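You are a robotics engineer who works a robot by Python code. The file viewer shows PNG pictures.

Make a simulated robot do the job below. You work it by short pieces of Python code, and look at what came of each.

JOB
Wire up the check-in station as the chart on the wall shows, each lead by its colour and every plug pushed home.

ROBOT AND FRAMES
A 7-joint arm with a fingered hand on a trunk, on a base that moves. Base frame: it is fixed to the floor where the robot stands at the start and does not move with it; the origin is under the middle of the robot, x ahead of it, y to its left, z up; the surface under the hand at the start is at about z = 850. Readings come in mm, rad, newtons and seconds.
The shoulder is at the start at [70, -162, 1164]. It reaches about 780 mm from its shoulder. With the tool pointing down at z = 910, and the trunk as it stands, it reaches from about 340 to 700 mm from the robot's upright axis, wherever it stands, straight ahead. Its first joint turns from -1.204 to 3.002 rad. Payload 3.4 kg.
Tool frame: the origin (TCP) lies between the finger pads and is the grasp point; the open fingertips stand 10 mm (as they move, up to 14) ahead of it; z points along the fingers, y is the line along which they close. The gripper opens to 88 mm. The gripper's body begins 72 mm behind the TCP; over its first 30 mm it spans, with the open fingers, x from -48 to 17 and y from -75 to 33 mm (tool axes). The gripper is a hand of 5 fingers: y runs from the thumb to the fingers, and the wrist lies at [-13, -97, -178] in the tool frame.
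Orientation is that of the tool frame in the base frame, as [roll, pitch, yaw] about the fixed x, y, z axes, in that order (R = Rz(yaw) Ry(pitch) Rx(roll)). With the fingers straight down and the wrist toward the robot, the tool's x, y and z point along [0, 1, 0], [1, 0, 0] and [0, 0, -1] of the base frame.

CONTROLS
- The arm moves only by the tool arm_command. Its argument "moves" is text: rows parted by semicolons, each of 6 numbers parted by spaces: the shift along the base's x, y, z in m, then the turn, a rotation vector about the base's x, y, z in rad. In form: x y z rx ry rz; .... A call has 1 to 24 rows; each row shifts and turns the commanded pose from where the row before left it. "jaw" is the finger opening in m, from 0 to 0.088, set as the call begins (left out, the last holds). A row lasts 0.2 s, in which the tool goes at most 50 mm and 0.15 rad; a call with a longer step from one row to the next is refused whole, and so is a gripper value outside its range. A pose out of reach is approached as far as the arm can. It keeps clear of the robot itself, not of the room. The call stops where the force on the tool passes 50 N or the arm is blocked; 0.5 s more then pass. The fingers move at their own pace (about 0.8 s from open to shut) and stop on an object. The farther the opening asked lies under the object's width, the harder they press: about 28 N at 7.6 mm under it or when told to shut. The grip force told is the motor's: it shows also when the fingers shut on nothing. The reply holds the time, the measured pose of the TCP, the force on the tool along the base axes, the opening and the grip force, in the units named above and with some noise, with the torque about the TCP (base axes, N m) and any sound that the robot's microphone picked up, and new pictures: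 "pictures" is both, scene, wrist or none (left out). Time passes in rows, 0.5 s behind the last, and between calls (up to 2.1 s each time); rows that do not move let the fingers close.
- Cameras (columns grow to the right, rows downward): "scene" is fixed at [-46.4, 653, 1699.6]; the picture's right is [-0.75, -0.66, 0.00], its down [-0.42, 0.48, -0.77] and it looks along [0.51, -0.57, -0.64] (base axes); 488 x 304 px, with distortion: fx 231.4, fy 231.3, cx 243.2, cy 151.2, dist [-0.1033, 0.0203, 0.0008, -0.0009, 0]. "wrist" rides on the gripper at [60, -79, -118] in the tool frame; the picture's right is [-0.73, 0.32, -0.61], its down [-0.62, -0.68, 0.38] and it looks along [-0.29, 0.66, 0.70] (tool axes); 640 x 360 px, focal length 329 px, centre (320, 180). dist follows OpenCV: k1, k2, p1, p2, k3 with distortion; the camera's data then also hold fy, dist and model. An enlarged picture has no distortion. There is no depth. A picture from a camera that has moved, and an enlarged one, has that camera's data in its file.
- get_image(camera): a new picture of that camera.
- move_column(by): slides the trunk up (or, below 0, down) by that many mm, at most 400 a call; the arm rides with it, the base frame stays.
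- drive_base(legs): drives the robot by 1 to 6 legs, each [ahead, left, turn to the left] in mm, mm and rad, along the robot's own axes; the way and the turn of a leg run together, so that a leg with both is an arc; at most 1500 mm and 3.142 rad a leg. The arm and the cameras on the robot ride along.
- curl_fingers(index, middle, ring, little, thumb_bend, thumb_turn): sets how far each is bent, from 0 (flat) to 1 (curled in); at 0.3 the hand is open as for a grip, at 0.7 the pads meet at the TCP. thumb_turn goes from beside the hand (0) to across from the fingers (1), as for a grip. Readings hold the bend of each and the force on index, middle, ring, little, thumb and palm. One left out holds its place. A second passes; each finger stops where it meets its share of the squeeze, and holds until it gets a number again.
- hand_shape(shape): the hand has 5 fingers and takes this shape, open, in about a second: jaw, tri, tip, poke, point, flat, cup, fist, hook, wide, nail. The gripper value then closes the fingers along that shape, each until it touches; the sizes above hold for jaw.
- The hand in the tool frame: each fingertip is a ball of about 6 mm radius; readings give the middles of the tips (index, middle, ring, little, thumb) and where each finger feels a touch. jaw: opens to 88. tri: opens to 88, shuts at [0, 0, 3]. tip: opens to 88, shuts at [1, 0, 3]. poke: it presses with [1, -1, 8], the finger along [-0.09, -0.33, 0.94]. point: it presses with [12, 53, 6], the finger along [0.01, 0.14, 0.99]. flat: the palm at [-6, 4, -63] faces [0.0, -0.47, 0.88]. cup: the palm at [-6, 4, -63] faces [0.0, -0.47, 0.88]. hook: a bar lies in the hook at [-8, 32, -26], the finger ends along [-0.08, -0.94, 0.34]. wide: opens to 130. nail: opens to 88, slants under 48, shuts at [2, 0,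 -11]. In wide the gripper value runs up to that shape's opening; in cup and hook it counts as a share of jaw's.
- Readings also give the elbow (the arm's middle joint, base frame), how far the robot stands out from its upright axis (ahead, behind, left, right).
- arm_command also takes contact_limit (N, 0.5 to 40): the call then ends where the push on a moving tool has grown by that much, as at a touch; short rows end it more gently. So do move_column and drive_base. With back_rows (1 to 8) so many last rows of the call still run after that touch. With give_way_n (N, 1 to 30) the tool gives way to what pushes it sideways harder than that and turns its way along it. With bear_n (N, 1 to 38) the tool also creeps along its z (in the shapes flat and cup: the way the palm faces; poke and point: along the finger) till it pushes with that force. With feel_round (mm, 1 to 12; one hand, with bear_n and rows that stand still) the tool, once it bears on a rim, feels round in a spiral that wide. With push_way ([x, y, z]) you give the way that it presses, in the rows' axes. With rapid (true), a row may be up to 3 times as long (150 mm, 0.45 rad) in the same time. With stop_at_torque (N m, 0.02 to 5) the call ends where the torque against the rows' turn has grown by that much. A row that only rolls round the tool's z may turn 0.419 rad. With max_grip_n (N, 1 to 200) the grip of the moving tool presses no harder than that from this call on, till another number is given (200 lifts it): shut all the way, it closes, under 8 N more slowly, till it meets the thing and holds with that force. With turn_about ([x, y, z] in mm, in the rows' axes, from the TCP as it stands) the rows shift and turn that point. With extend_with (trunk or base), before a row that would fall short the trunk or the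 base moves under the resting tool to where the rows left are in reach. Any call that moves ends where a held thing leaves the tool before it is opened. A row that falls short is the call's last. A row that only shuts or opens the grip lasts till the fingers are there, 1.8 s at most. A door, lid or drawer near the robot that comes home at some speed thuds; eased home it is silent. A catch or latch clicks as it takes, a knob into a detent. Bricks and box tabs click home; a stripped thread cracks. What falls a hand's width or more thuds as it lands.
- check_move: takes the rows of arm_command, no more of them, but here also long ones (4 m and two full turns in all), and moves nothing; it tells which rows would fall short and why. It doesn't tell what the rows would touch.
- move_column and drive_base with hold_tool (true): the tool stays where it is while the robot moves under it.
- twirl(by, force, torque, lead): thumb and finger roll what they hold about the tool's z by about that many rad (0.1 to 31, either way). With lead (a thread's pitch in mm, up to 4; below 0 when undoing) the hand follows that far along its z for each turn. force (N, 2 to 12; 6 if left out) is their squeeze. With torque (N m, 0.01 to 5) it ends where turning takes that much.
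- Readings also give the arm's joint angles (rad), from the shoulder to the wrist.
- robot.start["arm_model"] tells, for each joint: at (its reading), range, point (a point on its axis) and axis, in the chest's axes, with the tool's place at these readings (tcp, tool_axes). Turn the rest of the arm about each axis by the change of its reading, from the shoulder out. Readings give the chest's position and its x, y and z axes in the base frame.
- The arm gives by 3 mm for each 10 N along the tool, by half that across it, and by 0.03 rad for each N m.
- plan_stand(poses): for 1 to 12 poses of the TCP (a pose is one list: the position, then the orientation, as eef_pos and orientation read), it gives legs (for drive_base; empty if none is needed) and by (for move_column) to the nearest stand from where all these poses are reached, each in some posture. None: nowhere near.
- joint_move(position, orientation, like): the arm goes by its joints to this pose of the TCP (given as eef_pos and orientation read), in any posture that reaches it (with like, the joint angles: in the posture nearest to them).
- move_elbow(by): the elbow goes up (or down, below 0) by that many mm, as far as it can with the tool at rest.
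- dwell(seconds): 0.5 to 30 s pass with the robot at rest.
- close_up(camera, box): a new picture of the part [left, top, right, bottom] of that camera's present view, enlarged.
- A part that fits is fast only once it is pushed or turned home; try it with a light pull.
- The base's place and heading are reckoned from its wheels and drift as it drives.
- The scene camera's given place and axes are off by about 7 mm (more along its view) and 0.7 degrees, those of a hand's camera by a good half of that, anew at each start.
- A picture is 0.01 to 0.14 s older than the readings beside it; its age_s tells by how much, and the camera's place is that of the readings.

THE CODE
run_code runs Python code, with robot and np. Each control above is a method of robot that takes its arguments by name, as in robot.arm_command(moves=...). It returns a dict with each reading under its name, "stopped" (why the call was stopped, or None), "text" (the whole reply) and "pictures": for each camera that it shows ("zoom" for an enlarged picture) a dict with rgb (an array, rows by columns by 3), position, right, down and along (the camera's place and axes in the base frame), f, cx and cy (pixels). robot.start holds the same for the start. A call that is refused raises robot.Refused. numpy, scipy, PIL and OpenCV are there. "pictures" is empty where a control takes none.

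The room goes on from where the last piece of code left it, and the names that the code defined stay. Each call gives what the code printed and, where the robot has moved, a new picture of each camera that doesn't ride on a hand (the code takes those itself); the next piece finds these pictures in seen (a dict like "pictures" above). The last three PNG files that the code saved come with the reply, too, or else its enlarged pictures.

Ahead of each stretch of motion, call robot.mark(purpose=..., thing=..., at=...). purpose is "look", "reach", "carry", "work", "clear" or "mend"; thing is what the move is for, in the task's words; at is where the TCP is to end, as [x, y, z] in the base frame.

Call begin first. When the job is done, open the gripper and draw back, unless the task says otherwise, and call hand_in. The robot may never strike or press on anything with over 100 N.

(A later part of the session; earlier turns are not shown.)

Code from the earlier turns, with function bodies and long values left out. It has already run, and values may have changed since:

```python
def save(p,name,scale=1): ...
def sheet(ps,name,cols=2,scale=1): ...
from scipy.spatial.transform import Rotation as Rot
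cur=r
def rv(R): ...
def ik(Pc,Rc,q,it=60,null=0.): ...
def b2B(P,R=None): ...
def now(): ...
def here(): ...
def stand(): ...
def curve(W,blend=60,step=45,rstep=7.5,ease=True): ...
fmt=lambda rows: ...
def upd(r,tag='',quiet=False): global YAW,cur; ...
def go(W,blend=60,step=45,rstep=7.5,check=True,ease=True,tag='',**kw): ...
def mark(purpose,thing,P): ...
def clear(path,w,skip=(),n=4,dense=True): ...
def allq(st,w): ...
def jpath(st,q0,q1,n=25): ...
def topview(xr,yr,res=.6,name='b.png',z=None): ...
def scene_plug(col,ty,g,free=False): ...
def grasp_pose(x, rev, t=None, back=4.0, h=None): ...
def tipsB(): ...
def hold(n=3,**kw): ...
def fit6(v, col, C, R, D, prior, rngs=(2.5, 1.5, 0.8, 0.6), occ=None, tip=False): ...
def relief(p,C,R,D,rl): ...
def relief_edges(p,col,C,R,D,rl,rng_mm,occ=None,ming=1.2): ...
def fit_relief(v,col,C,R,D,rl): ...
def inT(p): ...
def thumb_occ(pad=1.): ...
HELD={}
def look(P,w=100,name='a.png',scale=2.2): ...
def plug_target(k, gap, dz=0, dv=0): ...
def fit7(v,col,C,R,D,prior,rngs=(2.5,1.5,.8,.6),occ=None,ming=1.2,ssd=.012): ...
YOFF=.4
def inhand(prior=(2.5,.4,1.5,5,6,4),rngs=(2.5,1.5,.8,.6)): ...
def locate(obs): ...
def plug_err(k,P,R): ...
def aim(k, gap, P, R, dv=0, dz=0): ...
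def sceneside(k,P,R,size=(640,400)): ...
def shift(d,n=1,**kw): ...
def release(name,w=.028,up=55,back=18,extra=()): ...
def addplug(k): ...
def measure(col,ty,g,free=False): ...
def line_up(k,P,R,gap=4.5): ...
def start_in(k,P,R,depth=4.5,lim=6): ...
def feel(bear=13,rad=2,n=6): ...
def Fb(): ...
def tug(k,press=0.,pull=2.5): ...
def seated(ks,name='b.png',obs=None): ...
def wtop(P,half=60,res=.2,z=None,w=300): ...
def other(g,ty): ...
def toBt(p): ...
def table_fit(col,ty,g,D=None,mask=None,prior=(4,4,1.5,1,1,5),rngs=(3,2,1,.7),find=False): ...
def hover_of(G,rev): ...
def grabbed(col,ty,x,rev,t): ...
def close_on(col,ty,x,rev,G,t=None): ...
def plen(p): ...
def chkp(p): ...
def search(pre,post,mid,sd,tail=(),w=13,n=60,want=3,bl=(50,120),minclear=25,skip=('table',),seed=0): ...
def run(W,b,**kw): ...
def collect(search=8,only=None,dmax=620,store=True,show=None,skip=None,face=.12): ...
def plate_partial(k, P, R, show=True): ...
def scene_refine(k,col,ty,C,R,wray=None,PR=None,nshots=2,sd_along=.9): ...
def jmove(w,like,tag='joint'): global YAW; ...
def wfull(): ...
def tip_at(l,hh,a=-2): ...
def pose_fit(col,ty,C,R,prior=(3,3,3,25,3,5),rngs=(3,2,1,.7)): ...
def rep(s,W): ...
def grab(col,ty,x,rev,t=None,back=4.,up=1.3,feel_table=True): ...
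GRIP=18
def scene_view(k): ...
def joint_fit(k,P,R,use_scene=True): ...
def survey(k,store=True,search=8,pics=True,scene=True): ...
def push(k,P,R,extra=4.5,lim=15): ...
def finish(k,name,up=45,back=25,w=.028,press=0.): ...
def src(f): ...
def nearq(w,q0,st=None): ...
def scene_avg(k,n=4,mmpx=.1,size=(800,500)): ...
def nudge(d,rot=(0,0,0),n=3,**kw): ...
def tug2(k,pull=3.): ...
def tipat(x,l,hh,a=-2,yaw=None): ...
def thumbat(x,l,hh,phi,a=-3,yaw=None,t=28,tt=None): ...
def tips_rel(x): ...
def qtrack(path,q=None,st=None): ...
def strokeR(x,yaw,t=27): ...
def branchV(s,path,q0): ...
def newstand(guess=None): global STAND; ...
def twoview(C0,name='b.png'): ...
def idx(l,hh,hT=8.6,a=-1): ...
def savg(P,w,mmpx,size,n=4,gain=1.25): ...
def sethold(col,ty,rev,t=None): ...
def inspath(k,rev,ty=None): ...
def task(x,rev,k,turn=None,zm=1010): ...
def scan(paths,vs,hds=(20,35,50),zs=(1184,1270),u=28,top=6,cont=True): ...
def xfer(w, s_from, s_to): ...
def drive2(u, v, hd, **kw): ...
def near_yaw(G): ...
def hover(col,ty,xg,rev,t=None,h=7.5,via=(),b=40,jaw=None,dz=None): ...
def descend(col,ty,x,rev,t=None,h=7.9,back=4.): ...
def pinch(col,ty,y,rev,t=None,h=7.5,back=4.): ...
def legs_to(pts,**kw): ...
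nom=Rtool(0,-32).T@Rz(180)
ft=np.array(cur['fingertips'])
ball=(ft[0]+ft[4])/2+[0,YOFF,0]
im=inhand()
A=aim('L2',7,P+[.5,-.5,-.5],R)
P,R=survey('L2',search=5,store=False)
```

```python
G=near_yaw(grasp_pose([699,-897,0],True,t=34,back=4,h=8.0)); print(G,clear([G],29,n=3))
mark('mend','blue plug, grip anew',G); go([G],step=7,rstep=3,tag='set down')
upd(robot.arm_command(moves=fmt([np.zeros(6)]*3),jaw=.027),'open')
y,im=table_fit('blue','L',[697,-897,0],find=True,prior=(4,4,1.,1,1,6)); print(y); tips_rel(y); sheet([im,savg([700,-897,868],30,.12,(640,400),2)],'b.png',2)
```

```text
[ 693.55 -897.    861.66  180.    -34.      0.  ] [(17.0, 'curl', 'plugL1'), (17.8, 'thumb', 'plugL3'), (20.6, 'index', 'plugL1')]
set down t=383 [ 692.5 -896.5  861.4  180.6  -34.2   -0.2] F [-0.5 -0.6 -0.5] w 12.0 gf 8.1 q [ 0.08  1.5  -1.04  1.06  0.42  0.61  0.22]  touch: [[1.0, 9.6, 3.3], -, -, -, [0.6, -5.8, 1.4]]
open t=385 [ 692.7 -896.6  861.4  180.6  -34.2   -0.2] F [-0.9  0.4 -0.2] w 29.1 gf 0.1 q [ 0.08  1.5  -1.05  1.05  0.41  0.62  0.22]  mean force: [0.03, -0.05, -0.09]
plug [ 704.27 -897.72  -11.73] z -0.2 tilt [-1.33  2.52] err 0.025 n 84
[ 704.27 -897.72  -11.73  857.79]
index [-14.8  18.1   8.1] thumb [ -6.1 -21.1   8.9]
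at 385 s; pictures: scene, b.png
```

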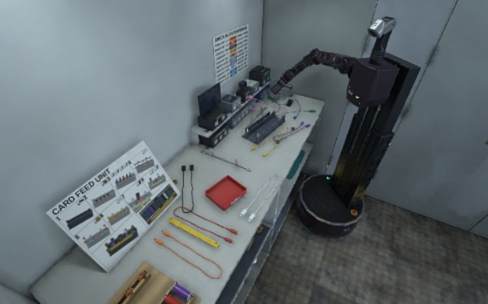

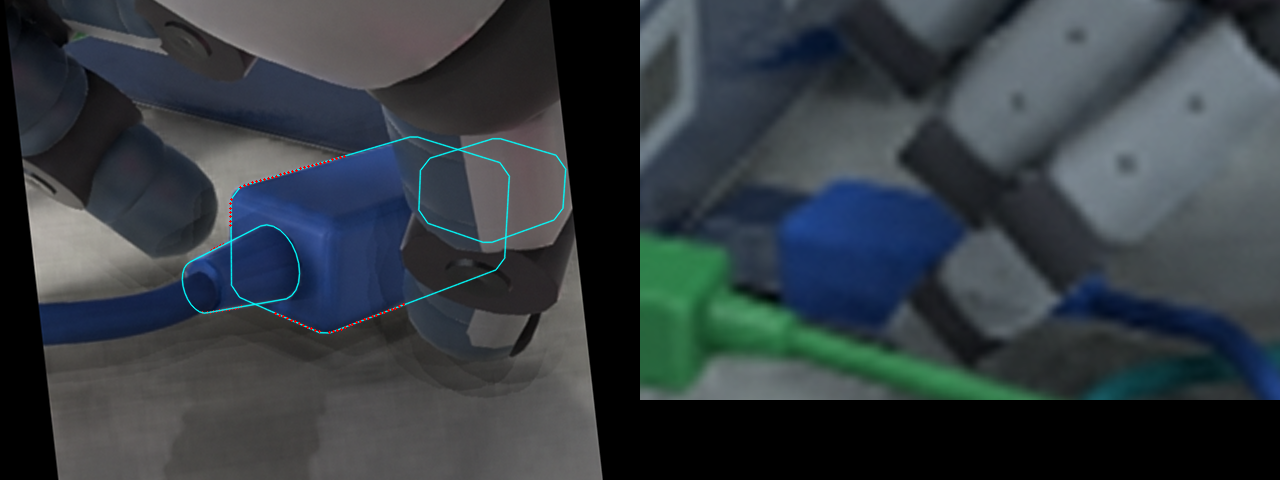

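```python
G=near_yaw(grasp_pose(y,True,34,4.,7.9)); print(G,clear([G],29,n=3),chkp(np.array([here(),G])))
go([G],step=5,rstep=5,tag='square')
y,im=table_fit('blue','L',y[:3],prior=(3,3,1.,1,1,4)); tips_rel(y); save(dict(rgb=im),'a.png')
```

```text
[ 698.93 -896.61  861.56  168.27  -34.      0.  ] [(12.5, 'curl', 'plugL1'), (15.0, 'index', 'plugL1'), (17.2, 'curl', 'switch')] every row is in reach
square t=386 [ 701.3 -897.4  859.6  168.1  -33.8    0.1] F [ 0.6 -0.5  1. ] w 29.1 gf 0.1 q [ 0.04  1.53 -1.01  1.19  0.69  0.38  0.11]  
plug [ 707.12 -897.41  -11.49] z -1.8 tilt [-1.08  1.75] err 0.052 n 79
index [-4.6 18.5  6.2] thumb [ -4.7 -21.7   7.2]
at 386 s; pictures: scene, a.png
```

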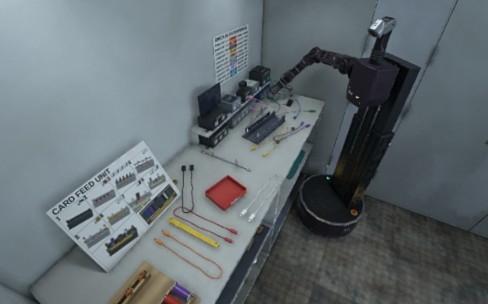

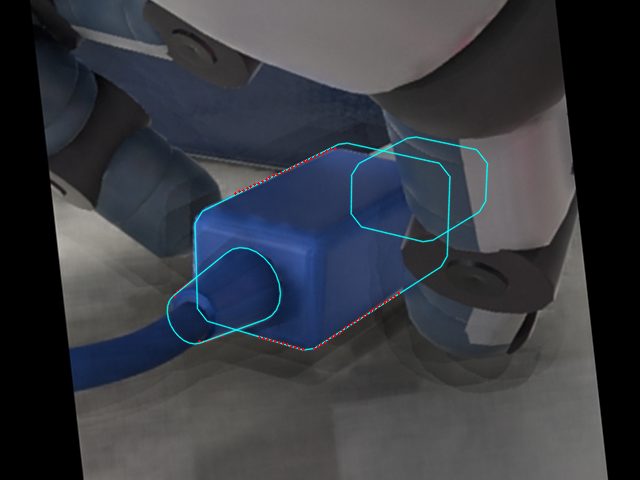

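```python
mark('reach','blue plug',here()); pinch('blue','L',y,True,t=34)
```

```text
grip t=387 [ 699.5 -896.   861.5  168.6  -33.7    0.1] F [-1.1  1.6  0.4] w 15.4 gf 17.9 q [ 0.05  1.53 -1.01  1.18  0.66  0.39  0.13]  mean force: [0.19, 0.09, -0.21] | touch: [[0.4, 9.5, 3.1], -, -, -, [0.2, -7.1, 2.2]]
in hand: ball [-2.89 -0.41  1.15] rpy [-1.99  3.46 -0.28] scale -0.1 sd [0.57 0.36 0.28 0.62 0.58 0.87] err 0.034 n 94
in hand: ball [-2.26 -0.05  0.91] rpy [-2.11  3.63  0.08] scale -0.6 sd [0.57 0.36 0.24 0.63 0.58 0.91] err 0.029 n 89
[0.1, 12.6, 2.7] [-0.9, -11.3, 1.5]
at 387 s; pictures: scene, b.png
```

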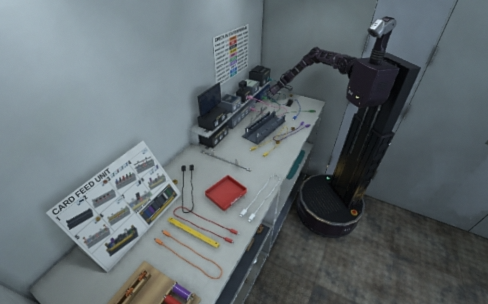

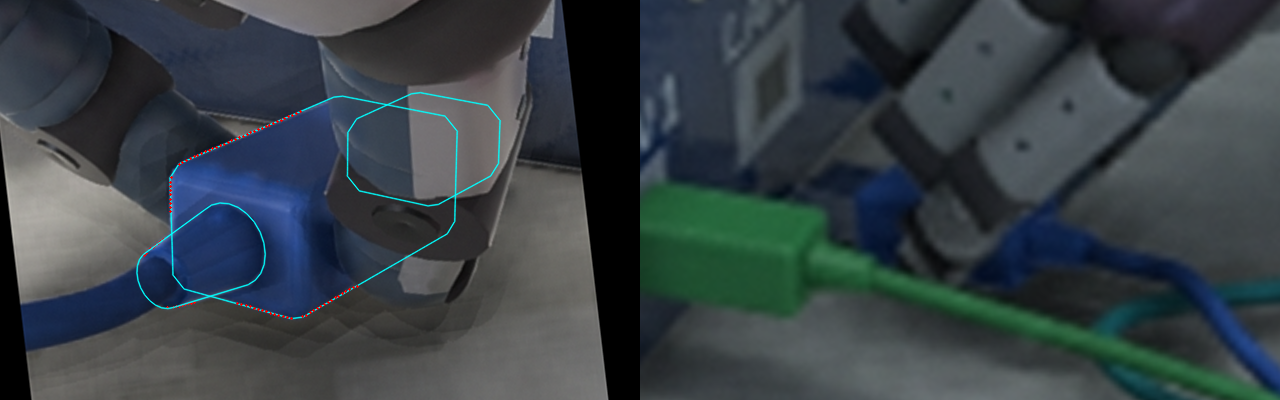

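```python
P,R=now(); A=aim('L2',6.5,P+[.3,-.5,-.3],R); print(A,clear([A],15,n=3),clear([A+[19.5,0,0,0,0,0]],15,n=3))
mark('carry','blue plug',A); go([A+[-3,0,-6,-4,0,0],A],blend=5,step=8,rstep=4,tag='line up')
P,R=survey('L2',search=6)
```

```text
[ 700.66 -897.2   878.66  179.98  -37.63   -2.11] [(20.7, 'thumb', 'plugL3'), (24.3, 'index', 'plugL1'), (24.7, 'curl', 'plugL1')] [(7.4, 'curl', 'switch'), (10.7, 'itip', 'switch'), (10.8, 'ttip', 'switch')]
line up t=389 [ 701.8 -897.9  880.3  179.8  -37.8   -2. ] F [1.6 0.1 0.4] w 14.3 gf 17.8 q [ 0.03  1.53 -1.02  1.08  0.57  0.63  0.09]  touch: [[-0.1, 9.7, 2.7], -, -, -, [0.3, -5.7, 2.1]]
in hand: ball [-2.76 -0.09  0.53] rpy [-2.36  3.17 -0.29] scale -0.4 sd [0.57 0.36 0.23 0.62 0.57 0.87] err 0.025 n 87
plates ['cV', 'U1', 'cL', 'nP', 'nL']
hand by picture - by reading [ 1.53 -0.38 -0.97] [0.02 0.05 0.01] rms 0.3
nose - socket [-4.09 -0.65  1.68] plug rpy [-0.36 -0.62 -0.58]
joint: change [ 0.88  0.54 -0.35 -0.   -0.16 -0.48] scale 0.3 grow -0.14 dP [0.14 0.02 0.07] n 87 44
nose - socket [-3.08 -0.33  1.49] plug rpy [-0.36 -0.78 -1.05]
tips [0.1, 12.0, 2.1] [-0.1, -10.3, 1.5]
at 389 s; pictures: scene, b.png
```

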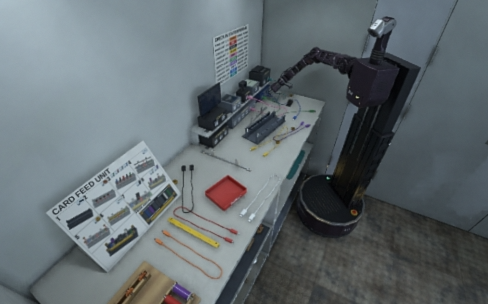

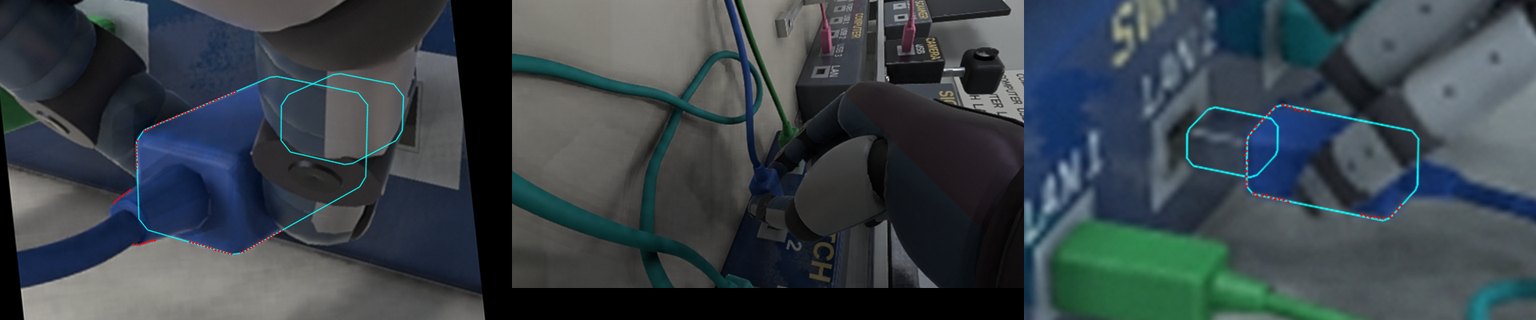

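```python
P,R=start_in('L2',P,R,depth=5,lim=7)
```

```text
nose - socket [-3.08 -0.33  1.49] plug rpy [-0.36 -0.78 -1.05]
start t=390 [ 708.2 -897.7  878.5  180.7  -37.    -2.3] F [-2.6 -0.7 -0.1] w 14.3 gf 17.8 q [ 0.09  1.49 -1.01  0.99  0.42  0.67  0.21]  touch: [[0.1, 9.0, 1.2], -, -, -, [1.1, -7.6, 1.4]]
in hand: ball [-3.35 -0.06  0.46] rpy [-2.02  1.61 -2.14] scale 0.1 sd [0.55 0.37 0.23 0.62 0.56 0.86] err 0.022 n 92
plates ['cV', 'U1', 'cL', 'nP', 'nL']
hand by picture - by reading [ 1.71 -0.44 -0.47] [-0.06 -0.05  0.05] rms 0.3
nose - socket [ 2.67 -0.55  0.36] plug rpy [ 0.3  -1.38 -1.47]
joint: change [ 0.26  0.18 -0.12  0.09 -0.08 -0.23] scale 0.3 grow -0.16 dP [ 0.09 -0.    0.08] n 91 44
nose - socket [ 3.03 -0.49  0.36] plug rpy [ 0.39 -1.46 -1.7 ]
tips [0.1, 12.0, 2.1] [1.1, -9.5, 1.9]
at 390 s; pictures: scene, b.png
```

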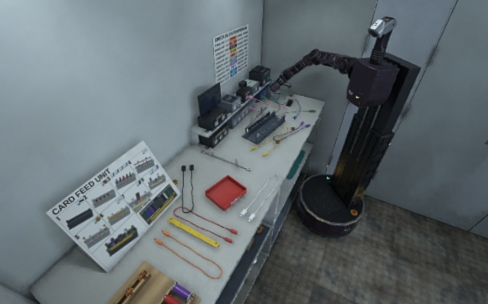

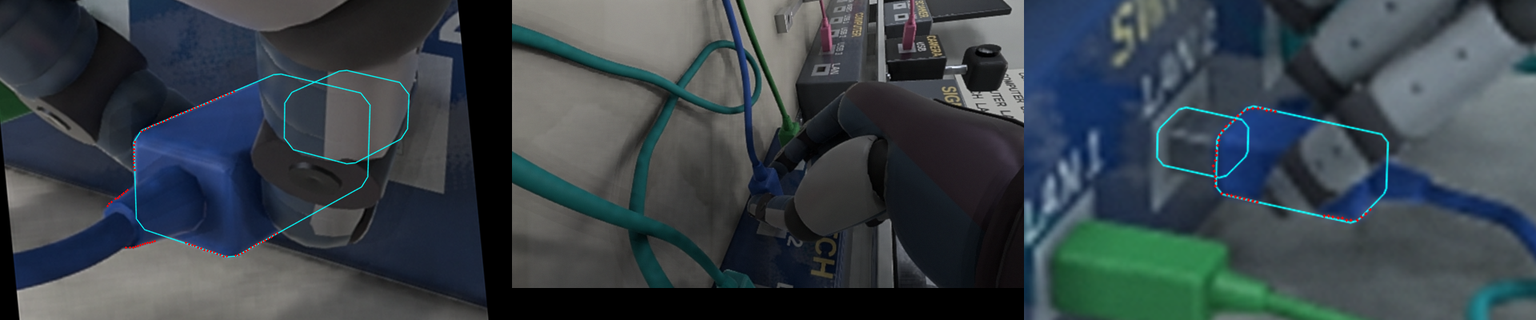

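```python
P,R=push('L2',P,R)
```

```text
nose - socket [ 3.03 -0.49  0.36] plug rpy [ 0.39 -1.46 -1.7 ]
 t=393 [ 719.9 -898.   880.1  180.8  -36.9   -2.4] F [-9.9 -1.   0.6] w 13.5 gf 17.7 q [ 0.17  1.44 -1.02  0.88  0.27  0.72  0.32]  touch: [[2.9, 9.9, 2.4], -, -, -, [2.1, -5.9, 2.5]] | heard: snap
in hand: ball [-2.03 -0.03 -0.01] rpy [-4.46  0.78 -0.41] scale -0.7 sd [0.51 0.37 0.25 0.62 0.6  0.88] err 0.025 n 101
plates ['U1', 'cL', 'nL']
hand by picture - by reading [ 1.67 -1.28 -1.03] [-0.08 -0.03  0.07] rms 1.4
nose - socket [11.55 -1.01  0.89] plug rpy [-2.1  -2.13  0.27]
joint: change [ 0.62  0.49 -0.34 -0.13  0.26  0.38] scale 0.0 grow -0.10 dP [0.1  0.01 0.05] n 96 44
nose - socket [12.29 -0.33  0.47] plug rpy [-2.24 -1.86  0.64]
tips [3.2, 12.0, 2.9] [1.9, -10.0, 1.5]
at 393 s; pictures: scene, b.png
```

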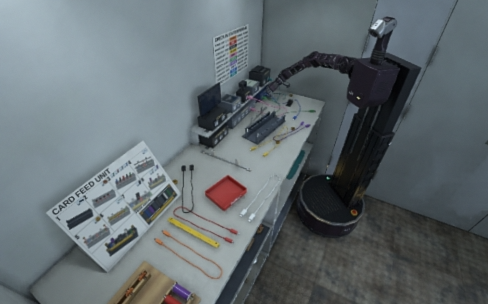

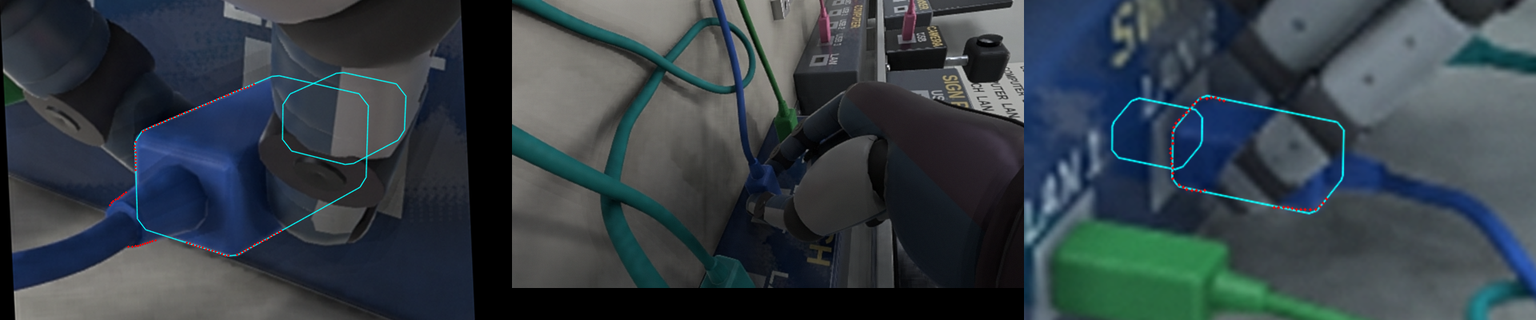

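```python
finish('L2','blue plug',up=50,back=22)
v=savg([440,-720,860],40,.12,(700,600),4); save(v,'a.png'); x,ims,e,n=scene_plug('blue','L',[436,-714,85]); print(x,e,n); xb2=np.array(x[:3])
```

```text
pull t=394 [ 717.6 -898.8  878.5  180.6  -37.2   -2.4] F [ 3.7 -1.4  2. ] w 12.2 gf 17.9 q [ 0.12  1.46 -1.01  0.94  0.35  0.69  0.26]  touch: [[1.4, 9.6, 2.9], -, -, -, [-0.6, -7.2, 2.4]]
in hand: ball [-4.29  0.08  0.05] rpy [-6.06  0.92 -0.81] scale 0.4 sd [0.56 0.37 0.24 0.64 0.65 1.03] err 0.024 n 86
plates ['U1', 'cL', 'nL']
hand by picture - by reading [ 1.29 -0.4  -0.01] [-0.06  0.05  0.02] rms 0.5
nose - socket [12.21 -1.07  0.88] plug rpy [-3.73 -2.25 -0.44]
joint: change [ 0.31  0.35 -0.23  0.33  0.43  0.78] scale 0.6 grow -0.12 dP [ 0.04  0.02 -0.  ] n 88 48
nose - socket [12.59 -0.35  0.41] plug rpy [-3.41 -1.8   0.33]
tips [2.1, 12.0, 2.7] [0.7, -9.3, 2.3]
nose - socket [12.59 -0.35  0.41] plug rpy [-3.41 -1.8   0.33]
release t=396 [ 693.6 -897.9  927.2  181.   -37.1   -2.4] F [-0.1 -0.1  0.1] w 29.2 gf 0.1 q [ 0.04  1.7  -1.09  1.24  0.68  0.66  0.06]  
plates ['cP', 'cV', 'U1', 'cL']
hand by picture - by reading [ 0.67 -1.96  0.13] [-0.06 -0.01  0.06] rms 0.3
L2 body front - plate [-0.34 -0.11 -0.34] rpy [-2.91 -1.69  0.74] err 0.041 n 155
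[ 433.92 -712.87   85.04] 0.07922662995185241 40
at 396 s; pictures: scene, b.png, a.png
```

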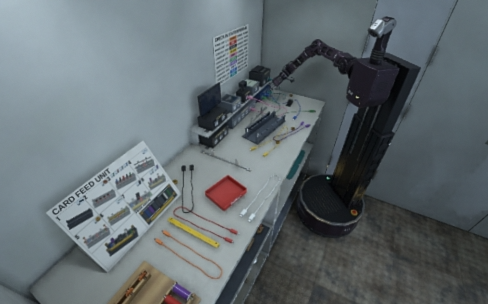

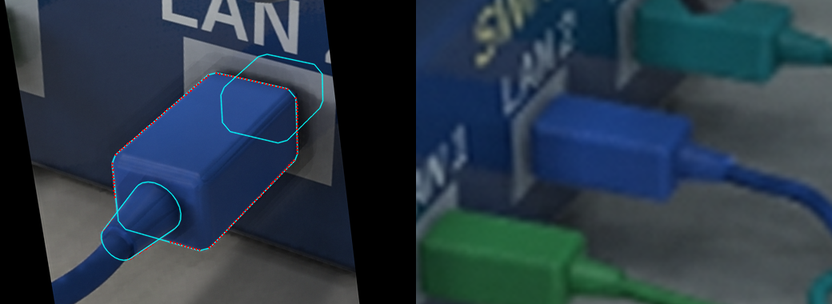

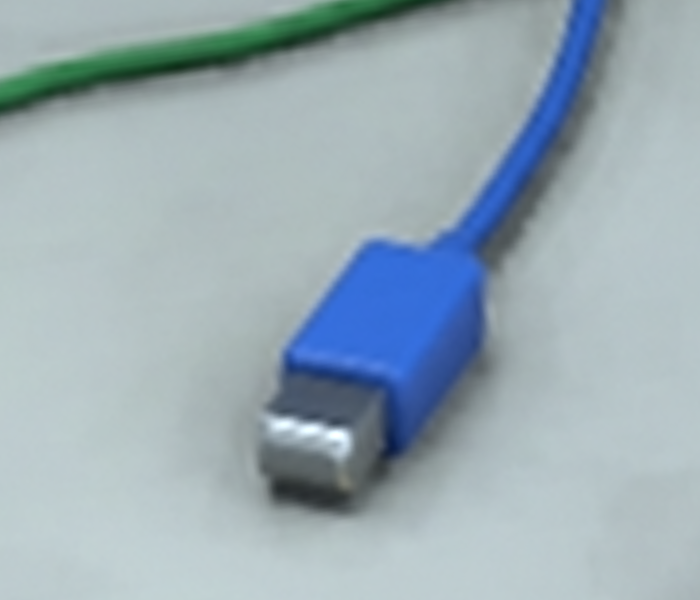

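```python
T=task(xb2,True,'cL'); print(T.round(0)); print(stand(),rep(stand(),T)); print(clear(T[:2],29,n=3),clear(T[-2:],15,n=4))
st=stand()
for z in (1184,1220,1280): print(z,rep((*st[:3],z),T))
o=scan([T],(-700,-640,-580,-520),(25,35,45),(1249,))
topview((330,750),(-1000,-600),.5,'a.png');
```

```text
[[ 433. -718.  903.  265.  -35.    0.]
 [ 433. -718.  861.  265.  -35.    0.]
 [ 433. -718.  951.  265.  -35.    0.]
 [ 560. -707. 1010.  223.  -35.    0.]
 [ 655. -697.  950.  180.  -35.    0.]
 [ 690. -697.  915.  180.  -35.   -0.]
 [ 702. -697.  879.  180.  -35.   -0.]
 [ 721. -697.  879.  180.  -35.   -0.]]
(np.float64(20.184344779170026), np.float64(-715.5600493165518), np.float64(45.50167285519989), 1248.6) (0.49, [-0.0, 1.6, -0.8, 1.8, -0.7, 0.9, 0.2])
[(23.8, 'cam', 'sink'), (26.9, 'curl', 'table'), (55.2, 'cam', 'table')] [(4.8, 'curl', 'comp'), (7.6, 'index', 'fork2'), (10.0, 'curl', 'shelf'), (10.3, 'itip', 'comp')]
1184 (0.49, [-0.5, 2.1, -0.5, 2.0, -0.0, 0.8, -0.2])
1220 (0.53, [-0.6, 1.9, -0.4, 1.9, -0.2, 0.8, -0.1])
1280 (0.44, [1.2, 1.5, -2.1, 1.8, -0.6, 0.9, 0.1])
(-700, 45, 1249) [(0.5, [-0.6, 1.8, -0.3, 1.9, -0.4, 0.8, -0.0])]
(-640, 45, 1249) [(0.48, [-0.6, 1.9, -0.6, 1.8, -0.0, 0.9, -0.5])]
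(-580, 45, 1249) [(0.34, [-0.8, 2.0, -0.7, 1.7, 0.2, 1.0, -0.8])]
(-640, 35, 1249) [(0.29, [0.1, 1.5, -0.8, 1.8, -0.8, 1.1, 0.3])]
(-580, 35, 1249) [(0.27, [-0.4, 1.7, -0.5, 1.7, -0.5, 1.1, -0.1])]
(-520, 35, 1249) [(0.22, [-0.9, 2.0, -0.5, 1.6, 0.0, 1.1, -0.7])]
at 396 s; pictures: a.png
```

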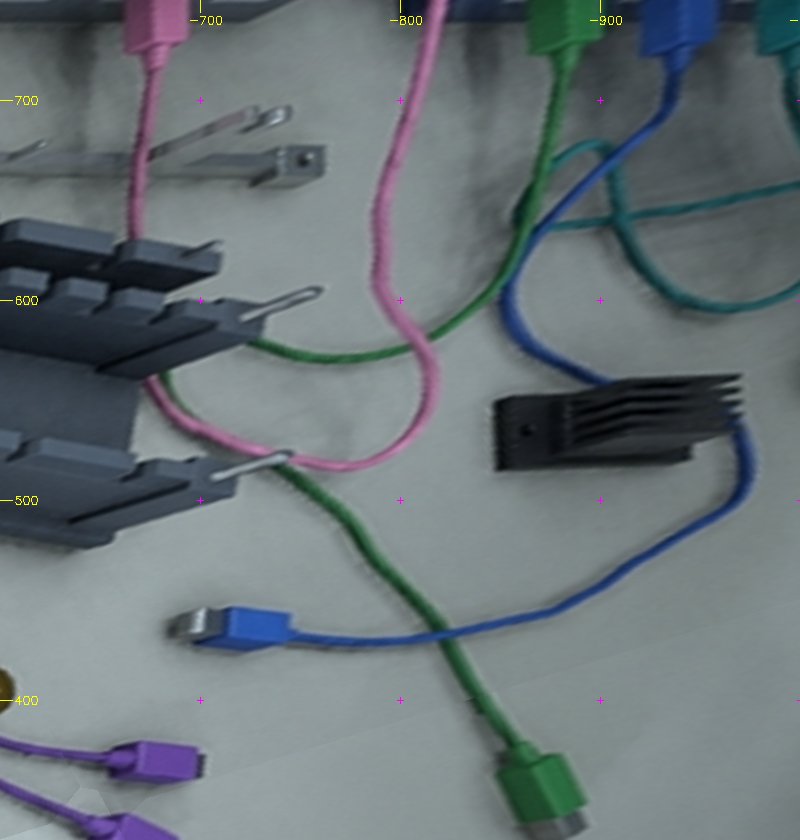

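```python
sheet([savg([640,-920,960],130,.45,(800,700),2),wfull()],'a.png',2)
G=near_yaw(grasp_pose(xb2,True,h=7.5)); Hv=hover_of(G,True); h=here()
via=[h+[-50,25,75,5,0,2],np.r_[490,-760,1000,240,-35,0]]
p=curve([h]+via+[Hv],60,45,7.8); print(chkp(np.vstack([p,G])),clear(p[1:],29,n=3)); Q=qtrack(np.vstack([p,G])); print(Q[[0,len(Q)//2,-1]].round(2)); print(min(jpath(stand(),a,a)[0,7] for a in Q))
```

```text
every row is in reach [(27.0, 'wrist', 'wall'), (49.9, 'ttip', 'switch'), (51.5, 'itip', 'switch')]
[[ 0.03  1.68 -1.07  1.19  0.65  0.68  0.1 ]
 [-0.07  2.07 -1.01  1.85  0.38  0.84 -0.21]
 [-1.15  1.99 -0.08  1.74  0.13  0.69 -0.47]]
-986.1086878443961
at 396 s; pictures: scene, a.png
```

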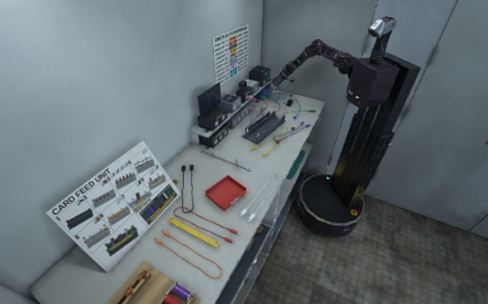

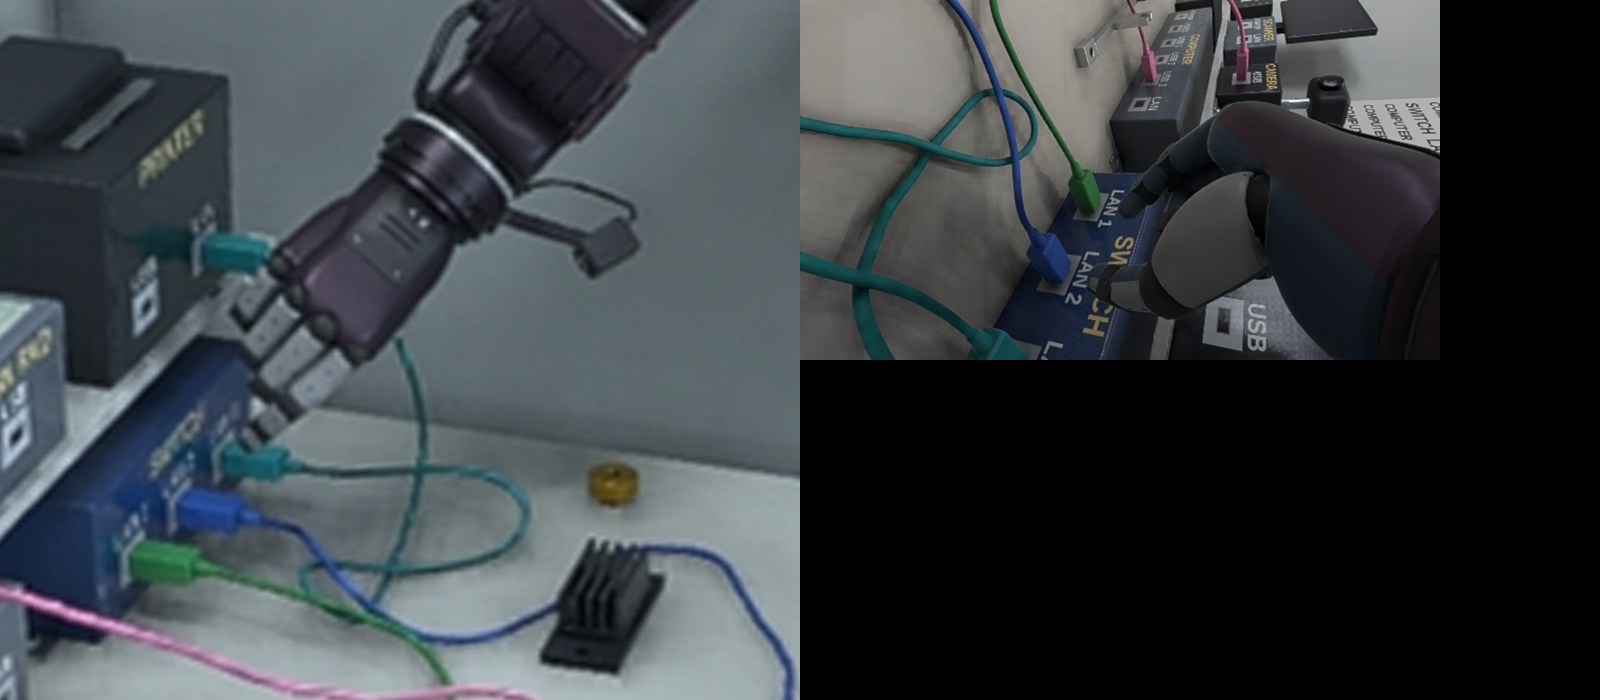

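```python
x=hover('blue','L',xb2,True,via=via,b=60); print(b2B(np.array(cur['elbow'])))
```

```text
every row is in reach [(27.0, 'wrist', 'wall'), (49.9, 'ttip', 'switch')] [(23.9, 'cam', 'sink'), (27.0, 'curl', 'table')]
hover t=399 [ 431.1 -716.4  903.3  264.9  -35.1   -0.2] F [-0.3  0.7  0.7] w 29.9 gf 0.0 q [-0.83  1.83 -0.16  1.87 -0.26  0.76 -0.09]  
plug [ 431.97 -714.5    82.44] z -2.3 tilt [-0.6  -0.78] err 0.049 n 182
moved by [-1.95 -1.63 -2.6 ]
[ 453.44 -937.68 1280.5 ]
at 399 s; pictures: scene, b.png
```

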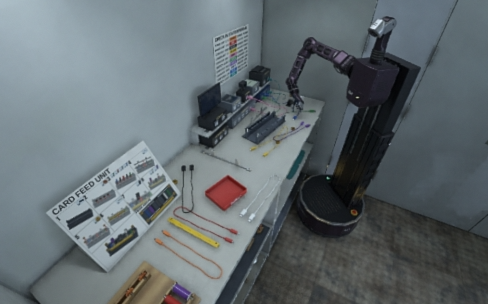

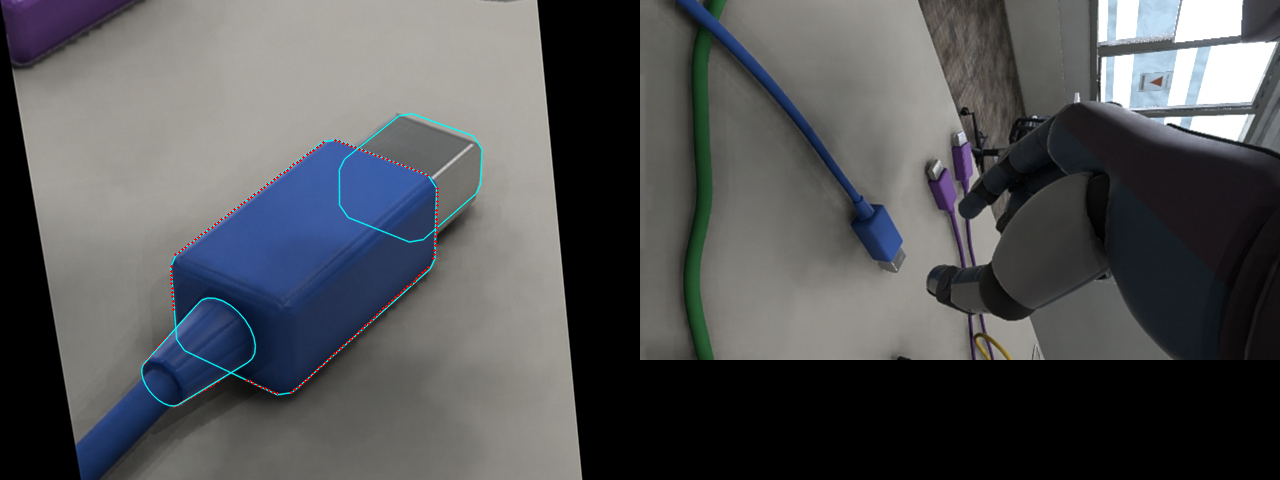

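```python
y,G=descend('blue','L',x,True)
```

```text
down t=401 [ 431.4 -719.5  862.2  262.8  -35.    -0. ] F [-0.4  0.1 -0.4] w 29.9 gf 0.1 q [-0.47  1.36 -0.21  1.78 -0.91  0.98  0.38]  
plug [ 432.82 -712.97   82.87] z -1.9 tilt [-0.3  -0.07] err 0.048 n 100
index [-5.  20.2  8.8] thumb [ -5.6 -20.4   8.1]
at 401 s; pictures: scene, b.png
```

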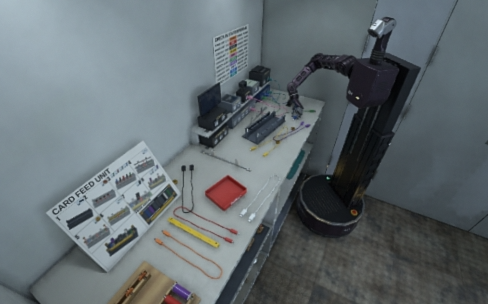

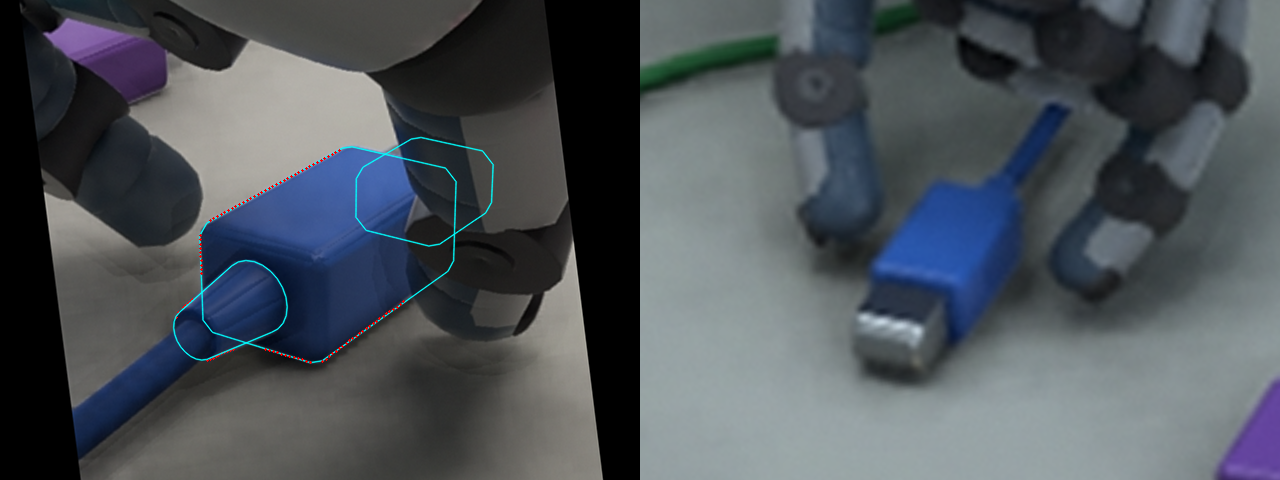

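```python
pinch('blue','L',y,True)
Hv=plug_target('cL',14,38); h=here()
Wp=[h+[5,-5,70,-3,0,0],np.r_[545,-770,1040,215,-35,0],Hv+[-18,-12,50,0,0,0],Hv]; p=curve([h]+Wp,50,45,7.8); pp=np.vstack([p,plug_target('cL',4),plug_target('cL',-15)])
print(Hv,chkp(pp),clear(p[2:],15,n=3),clear(pp[-3:],15,n=4)); Q=qtrack(pp); print(Q[[0,len(Q)//2,-1]].round(2),min(jpath(stand(),a,a)[0,7] for a in Q))
```

```text
grip t=402 [ 431.8 -719.5  860.1  262.7  -34.8   -0.1] F [ 0.5 -0.6  0.9] w 12.7 gf 17.9 q [-0.45  1.35 -0.22  1.78 -0.92  0.99  0.39]  mean force: [0.24, 0.15, 0.23] | touch: [[2.2, 4.8, 3.0], -, -, -, [0.1, -10.9, 1.5]]
in hand: ball [-2.23 -0.06  1.2 ] rpy [-1.31 -0.07  0.46] scale -1.0 sd [0.59 0.36 0.29 0.61 0.74 0.93] err 0.038 n 95
in hand: ball [-2.37 -0.1   1.23] rpy [-1.57 -0.28  0.19] scale -0.8 sd [0.59 0.36 0.28 0.63 0.74 0.97] err 0.039 n 93
[1.1, 8.0, 2.5] [0.4, -14.5, 1.3]
[ 694.28 -693.93  917.54  179.81  -34.72   -1.57] every row is in reach [(28.8, 'index', 'fork2'), (29.7, 'itip', 'fork2'), (30.6, 'curl', 'plugcam')] [(3.1, 'curl', 'comp'), (7.0, 'curl', 'shelf'), (7.6, 'itip', 'comp'), (7.8, 'ttip', 'comp')]
[[-0.45  1.35 -0.21  1.75 -0.9   1.    0.37]
 [-1.08  1.13  1.04  1.91 -1.17  0.91  1.42]
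 [-1.15  1.91  0.24  1.29 -1.67 -0.25  2.6 ]] -1051.2498735611562
at 402 s; pictures: scene, b.png
```

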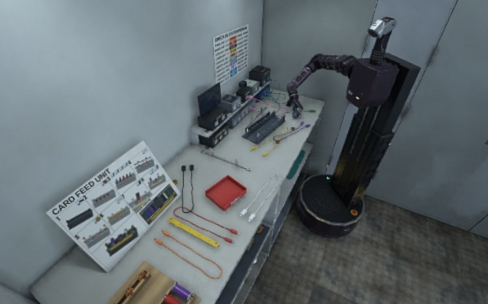

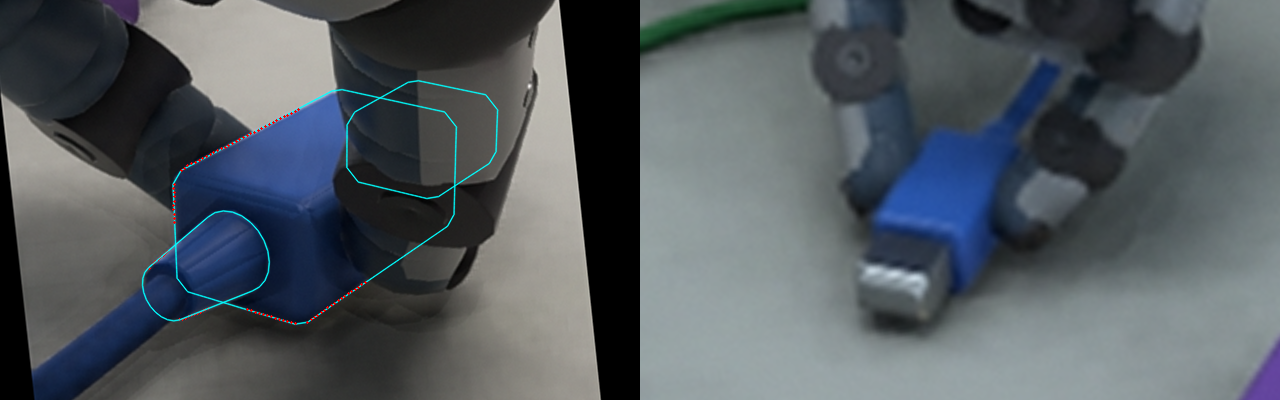

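```python
def elbs(p,q=None,st=None):
    st=st or stand(); Q=qtrack(p,q,st); return Q,np.array([jpath(st,a,a)[0,6:9] for a in Q])
Q,E=elbs(pp); print(np.c_[pp[:,:4],Q,E].round(1))
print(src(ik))
```

```text
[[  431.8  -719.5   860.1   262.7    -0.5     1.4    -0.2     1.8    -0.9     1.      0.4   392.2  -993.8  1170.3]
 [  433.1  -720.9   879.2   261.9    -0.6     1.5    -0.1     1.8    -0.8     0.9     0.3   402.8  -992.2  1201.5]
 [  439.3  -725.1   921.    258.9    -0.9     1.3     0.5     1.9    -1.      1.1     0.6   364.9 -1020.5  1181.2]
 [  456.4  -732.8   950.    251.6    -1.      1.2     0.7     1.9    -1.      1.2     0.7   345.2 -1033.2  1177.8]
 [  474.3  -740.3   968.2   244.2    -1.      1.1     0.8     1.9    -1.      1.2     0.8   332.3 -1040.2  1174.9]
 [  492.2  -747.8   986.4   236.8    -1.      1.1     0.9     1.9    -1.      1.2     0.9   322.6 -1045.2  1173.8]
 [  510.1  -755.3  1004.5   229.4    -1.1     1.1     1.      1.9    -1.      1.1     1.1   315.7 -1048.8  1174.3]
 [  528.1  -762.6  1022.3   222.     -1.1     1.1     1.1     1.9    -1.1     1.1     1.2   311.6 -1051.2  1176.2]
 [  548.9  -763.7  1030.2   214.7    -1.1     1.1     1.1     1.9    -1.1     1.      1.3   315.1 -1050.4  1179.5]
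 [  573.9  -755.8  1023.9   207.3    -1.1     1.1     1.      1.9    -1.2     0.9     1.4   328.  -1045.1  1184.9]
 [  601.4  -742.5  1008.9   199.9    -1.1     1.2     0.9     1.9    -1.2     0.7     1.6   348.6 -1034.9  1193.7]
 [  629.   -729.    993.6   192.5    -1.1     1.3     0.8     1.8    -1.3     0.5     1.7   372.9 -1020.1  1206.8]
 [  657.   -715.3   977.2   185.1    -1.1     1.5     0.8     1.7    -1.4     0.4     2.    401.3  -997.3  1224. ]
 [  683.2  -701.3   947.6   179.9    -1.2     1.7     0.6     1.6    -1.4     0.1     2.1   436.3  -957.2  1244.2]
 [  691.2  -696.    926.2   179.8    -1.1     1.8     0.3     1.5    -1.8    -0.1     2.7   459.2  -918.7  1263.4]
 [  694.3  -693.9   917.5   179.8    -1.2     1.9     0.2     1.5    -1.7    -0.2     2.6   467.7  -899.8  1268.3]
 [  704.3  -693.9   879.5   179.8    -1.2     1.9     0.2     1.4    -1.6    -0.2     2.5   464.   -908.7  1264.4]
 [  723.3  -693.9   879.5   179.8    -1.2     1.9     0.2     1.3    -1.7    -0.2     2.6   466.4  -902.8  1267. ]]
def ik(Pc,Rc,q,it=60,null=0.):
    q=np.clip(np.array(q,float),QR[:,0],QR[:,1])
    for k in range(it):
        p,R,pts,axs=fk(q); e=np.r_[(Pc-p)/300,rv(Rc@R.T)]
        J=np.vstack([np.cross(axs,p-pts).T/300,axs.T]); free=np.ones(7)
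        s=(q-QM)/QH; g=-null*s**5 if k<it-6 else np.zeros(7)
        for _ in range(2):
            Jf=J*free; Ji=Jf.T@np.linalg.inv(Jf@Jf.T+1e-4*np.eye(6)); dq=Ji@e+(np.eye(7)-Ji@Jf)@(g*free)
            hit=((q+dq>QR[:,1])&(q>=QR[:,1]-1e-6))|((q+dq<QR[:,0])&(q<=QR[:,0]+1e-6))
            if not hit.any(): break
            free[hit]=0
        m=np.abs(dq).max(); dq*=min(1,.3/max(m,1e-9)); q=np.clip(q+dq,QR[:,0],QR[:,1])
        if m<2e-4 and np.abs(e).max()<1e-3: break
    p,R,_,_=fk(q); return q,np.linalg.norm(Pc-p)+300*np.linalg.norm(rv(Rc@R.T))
at 402 s; pictures: none, as the robot has not moved
```

```python
h1=h+[0,0,18,0,0,0]; q,m,el=allq(stand(),h1); q0=np.array(cur['joint angles'])
for i in range(len(q)):
    if m[i]>0.1 and np.abs(q[i]-q0).max()<1.3:
        p=curve([h1]+Wp,50,45,7.8); pp=np.vstack([p,plug_target('cL',4),plug_target('cL',-15)]); Q,E=elbs(pp,q[i]); print(q[i].round(2),el[i].round(0),'min v %.0f'%E[:,1].min(),Q[-1].round(1))
```

```text
[-1.05  1.9  -0.09  1.8  -0.02  0.73 -0.3 ] [ 461. -913. 1272.] min v -955 [-1.2  1.9  0.2  1.3  1.5  0.2 -0.5]
[-1.04  1.85 -0.05  1.8  -0.13  0.74 -0.22] [ 456. -924. 1266.] min v -960 [-1.2  1.9  0.2  1.3  1.5  0.2 -0.5]
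[-1.03  1.8  -0.01  1.8  -0.23  0.75 -0.13] [ 450. -935. 1260.] min v -964 [-1.2  2.1  0.   1.3  1.6  0.5 -0.5]
[-1.04  1.75  0.05  1.8  -0.33  0.76 -0.05] [ 444. -946. 1252.] min v -967 [-1.2  1.9  0.2  1.3  1.5  0.2 -0.5]
[-0.06  1.54 -0.74  1.8  -0.67  0.88  0.23] [ 416. -980. 1217.] min v -985 [-1.2  1.9  0.2  1.3  1.5  0.2 -0.5]
[-0.49  1.49 -0.26  1.8  -0.75  0.91  0.29] [ 409. -987. 1207.] min v -987 [-1.2  1.9  0.2  1.3  1.5  0.2 -0.5]
at 402 s; pictures: none, as the robot has not moved
```

```python
mark('carry','blue plug',plug_target('cL',4)); go([h1],step=12,tag='lift'); upd(robot.move_elbow(by=65),'elbow')
p=curve([here()]+Wp,50,45,7.8); Q,E=elbs(p); print(E[:,1].min(),Q[-1].round(2),chkp(p))
if E[:,1].min()>-985:
    run(Wp,50,tag='carry'); print(b2B(np.array(cur['elbow']))); inhand(); P,R=survey('cL',search=10)
    save(savg([600,-800,900],200,.5,(1000,700),2),'a.png')
```

```text
lift t=404 [ 433.2 -721.8  880.1  262.9  -34.8   -0.1] F [-0.   0.4  0.1] w 10.9 gf 17.8 q [-0.6   1.46 -0.12  1.83 -0.8   0.93  0.34]  touch: [[0.5, 5.6, 3.3], -, -, -, [-0.4, -11.4, 1.6]]
elbow t=406 [ 433.5 -721.6  879.8  262.9  -34.8   -0.1] F [ 0.5 -0.   0.3] w 10.8 gf 18.6 q [-0.39  1.52 -0.38  1.83 -0.71  0.88  0.27]  touch: [[1.7, 6.2, 2.9], -, -, -, [0.0, -10.0, 1.5]] | out of reach, approached as far as the arm can: row 1
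-983.7437196493468 [-1.15  1.91  0.24  1.5   1.46  0.22 -0.5 ] every row is in reach
carry t=411 [ 694.  -692.3  915.3  179.7  -34.6   -1.2] F [-0.6  0.3  0. ] w 10.0 gf 17.5 q [ 0.18  1.33 -0.54  1.53 -1.7   0.35  2.16]  touch: [[1.3, 5.8, 2.8], -, -, -, [0.8, -10.4, 2.0]]
[ 425.87 -958.74 1165.6 ]
in hand: ball [-2.71 -0.12  0.7 ] rpy [-6.29 -3.13  2.13] scale -1.0 sd [0.58 0.36 0.28 0.62 0.78 0.94] err 0.032 n 96
in hand: ball [-2.61 -0.17  0.85] rpy [-5.72 -3.79  0.62] scale -1.0 sd [0.57 0.36 0.27 0.63 0.66 0.89] err 0.031 n 102
plates ['12V', '5V', 'cP', 'cV', 'U1', 'U2', 'cL', 'sP', 'sV', 'nP']
hand by picture - by reading [ 1.91 -1.44  0.41] [-0.17 -0.05  0.07] rms 0.4
nose - socket [-12.86   0.81  37.72] plug rpy [-4.7  -3.45  0.35]
tips [3.0, 8.7, 2.8] [0.4, -14.5, 1.3]
at 415 s; pictures: scene, b.png, a.png
```

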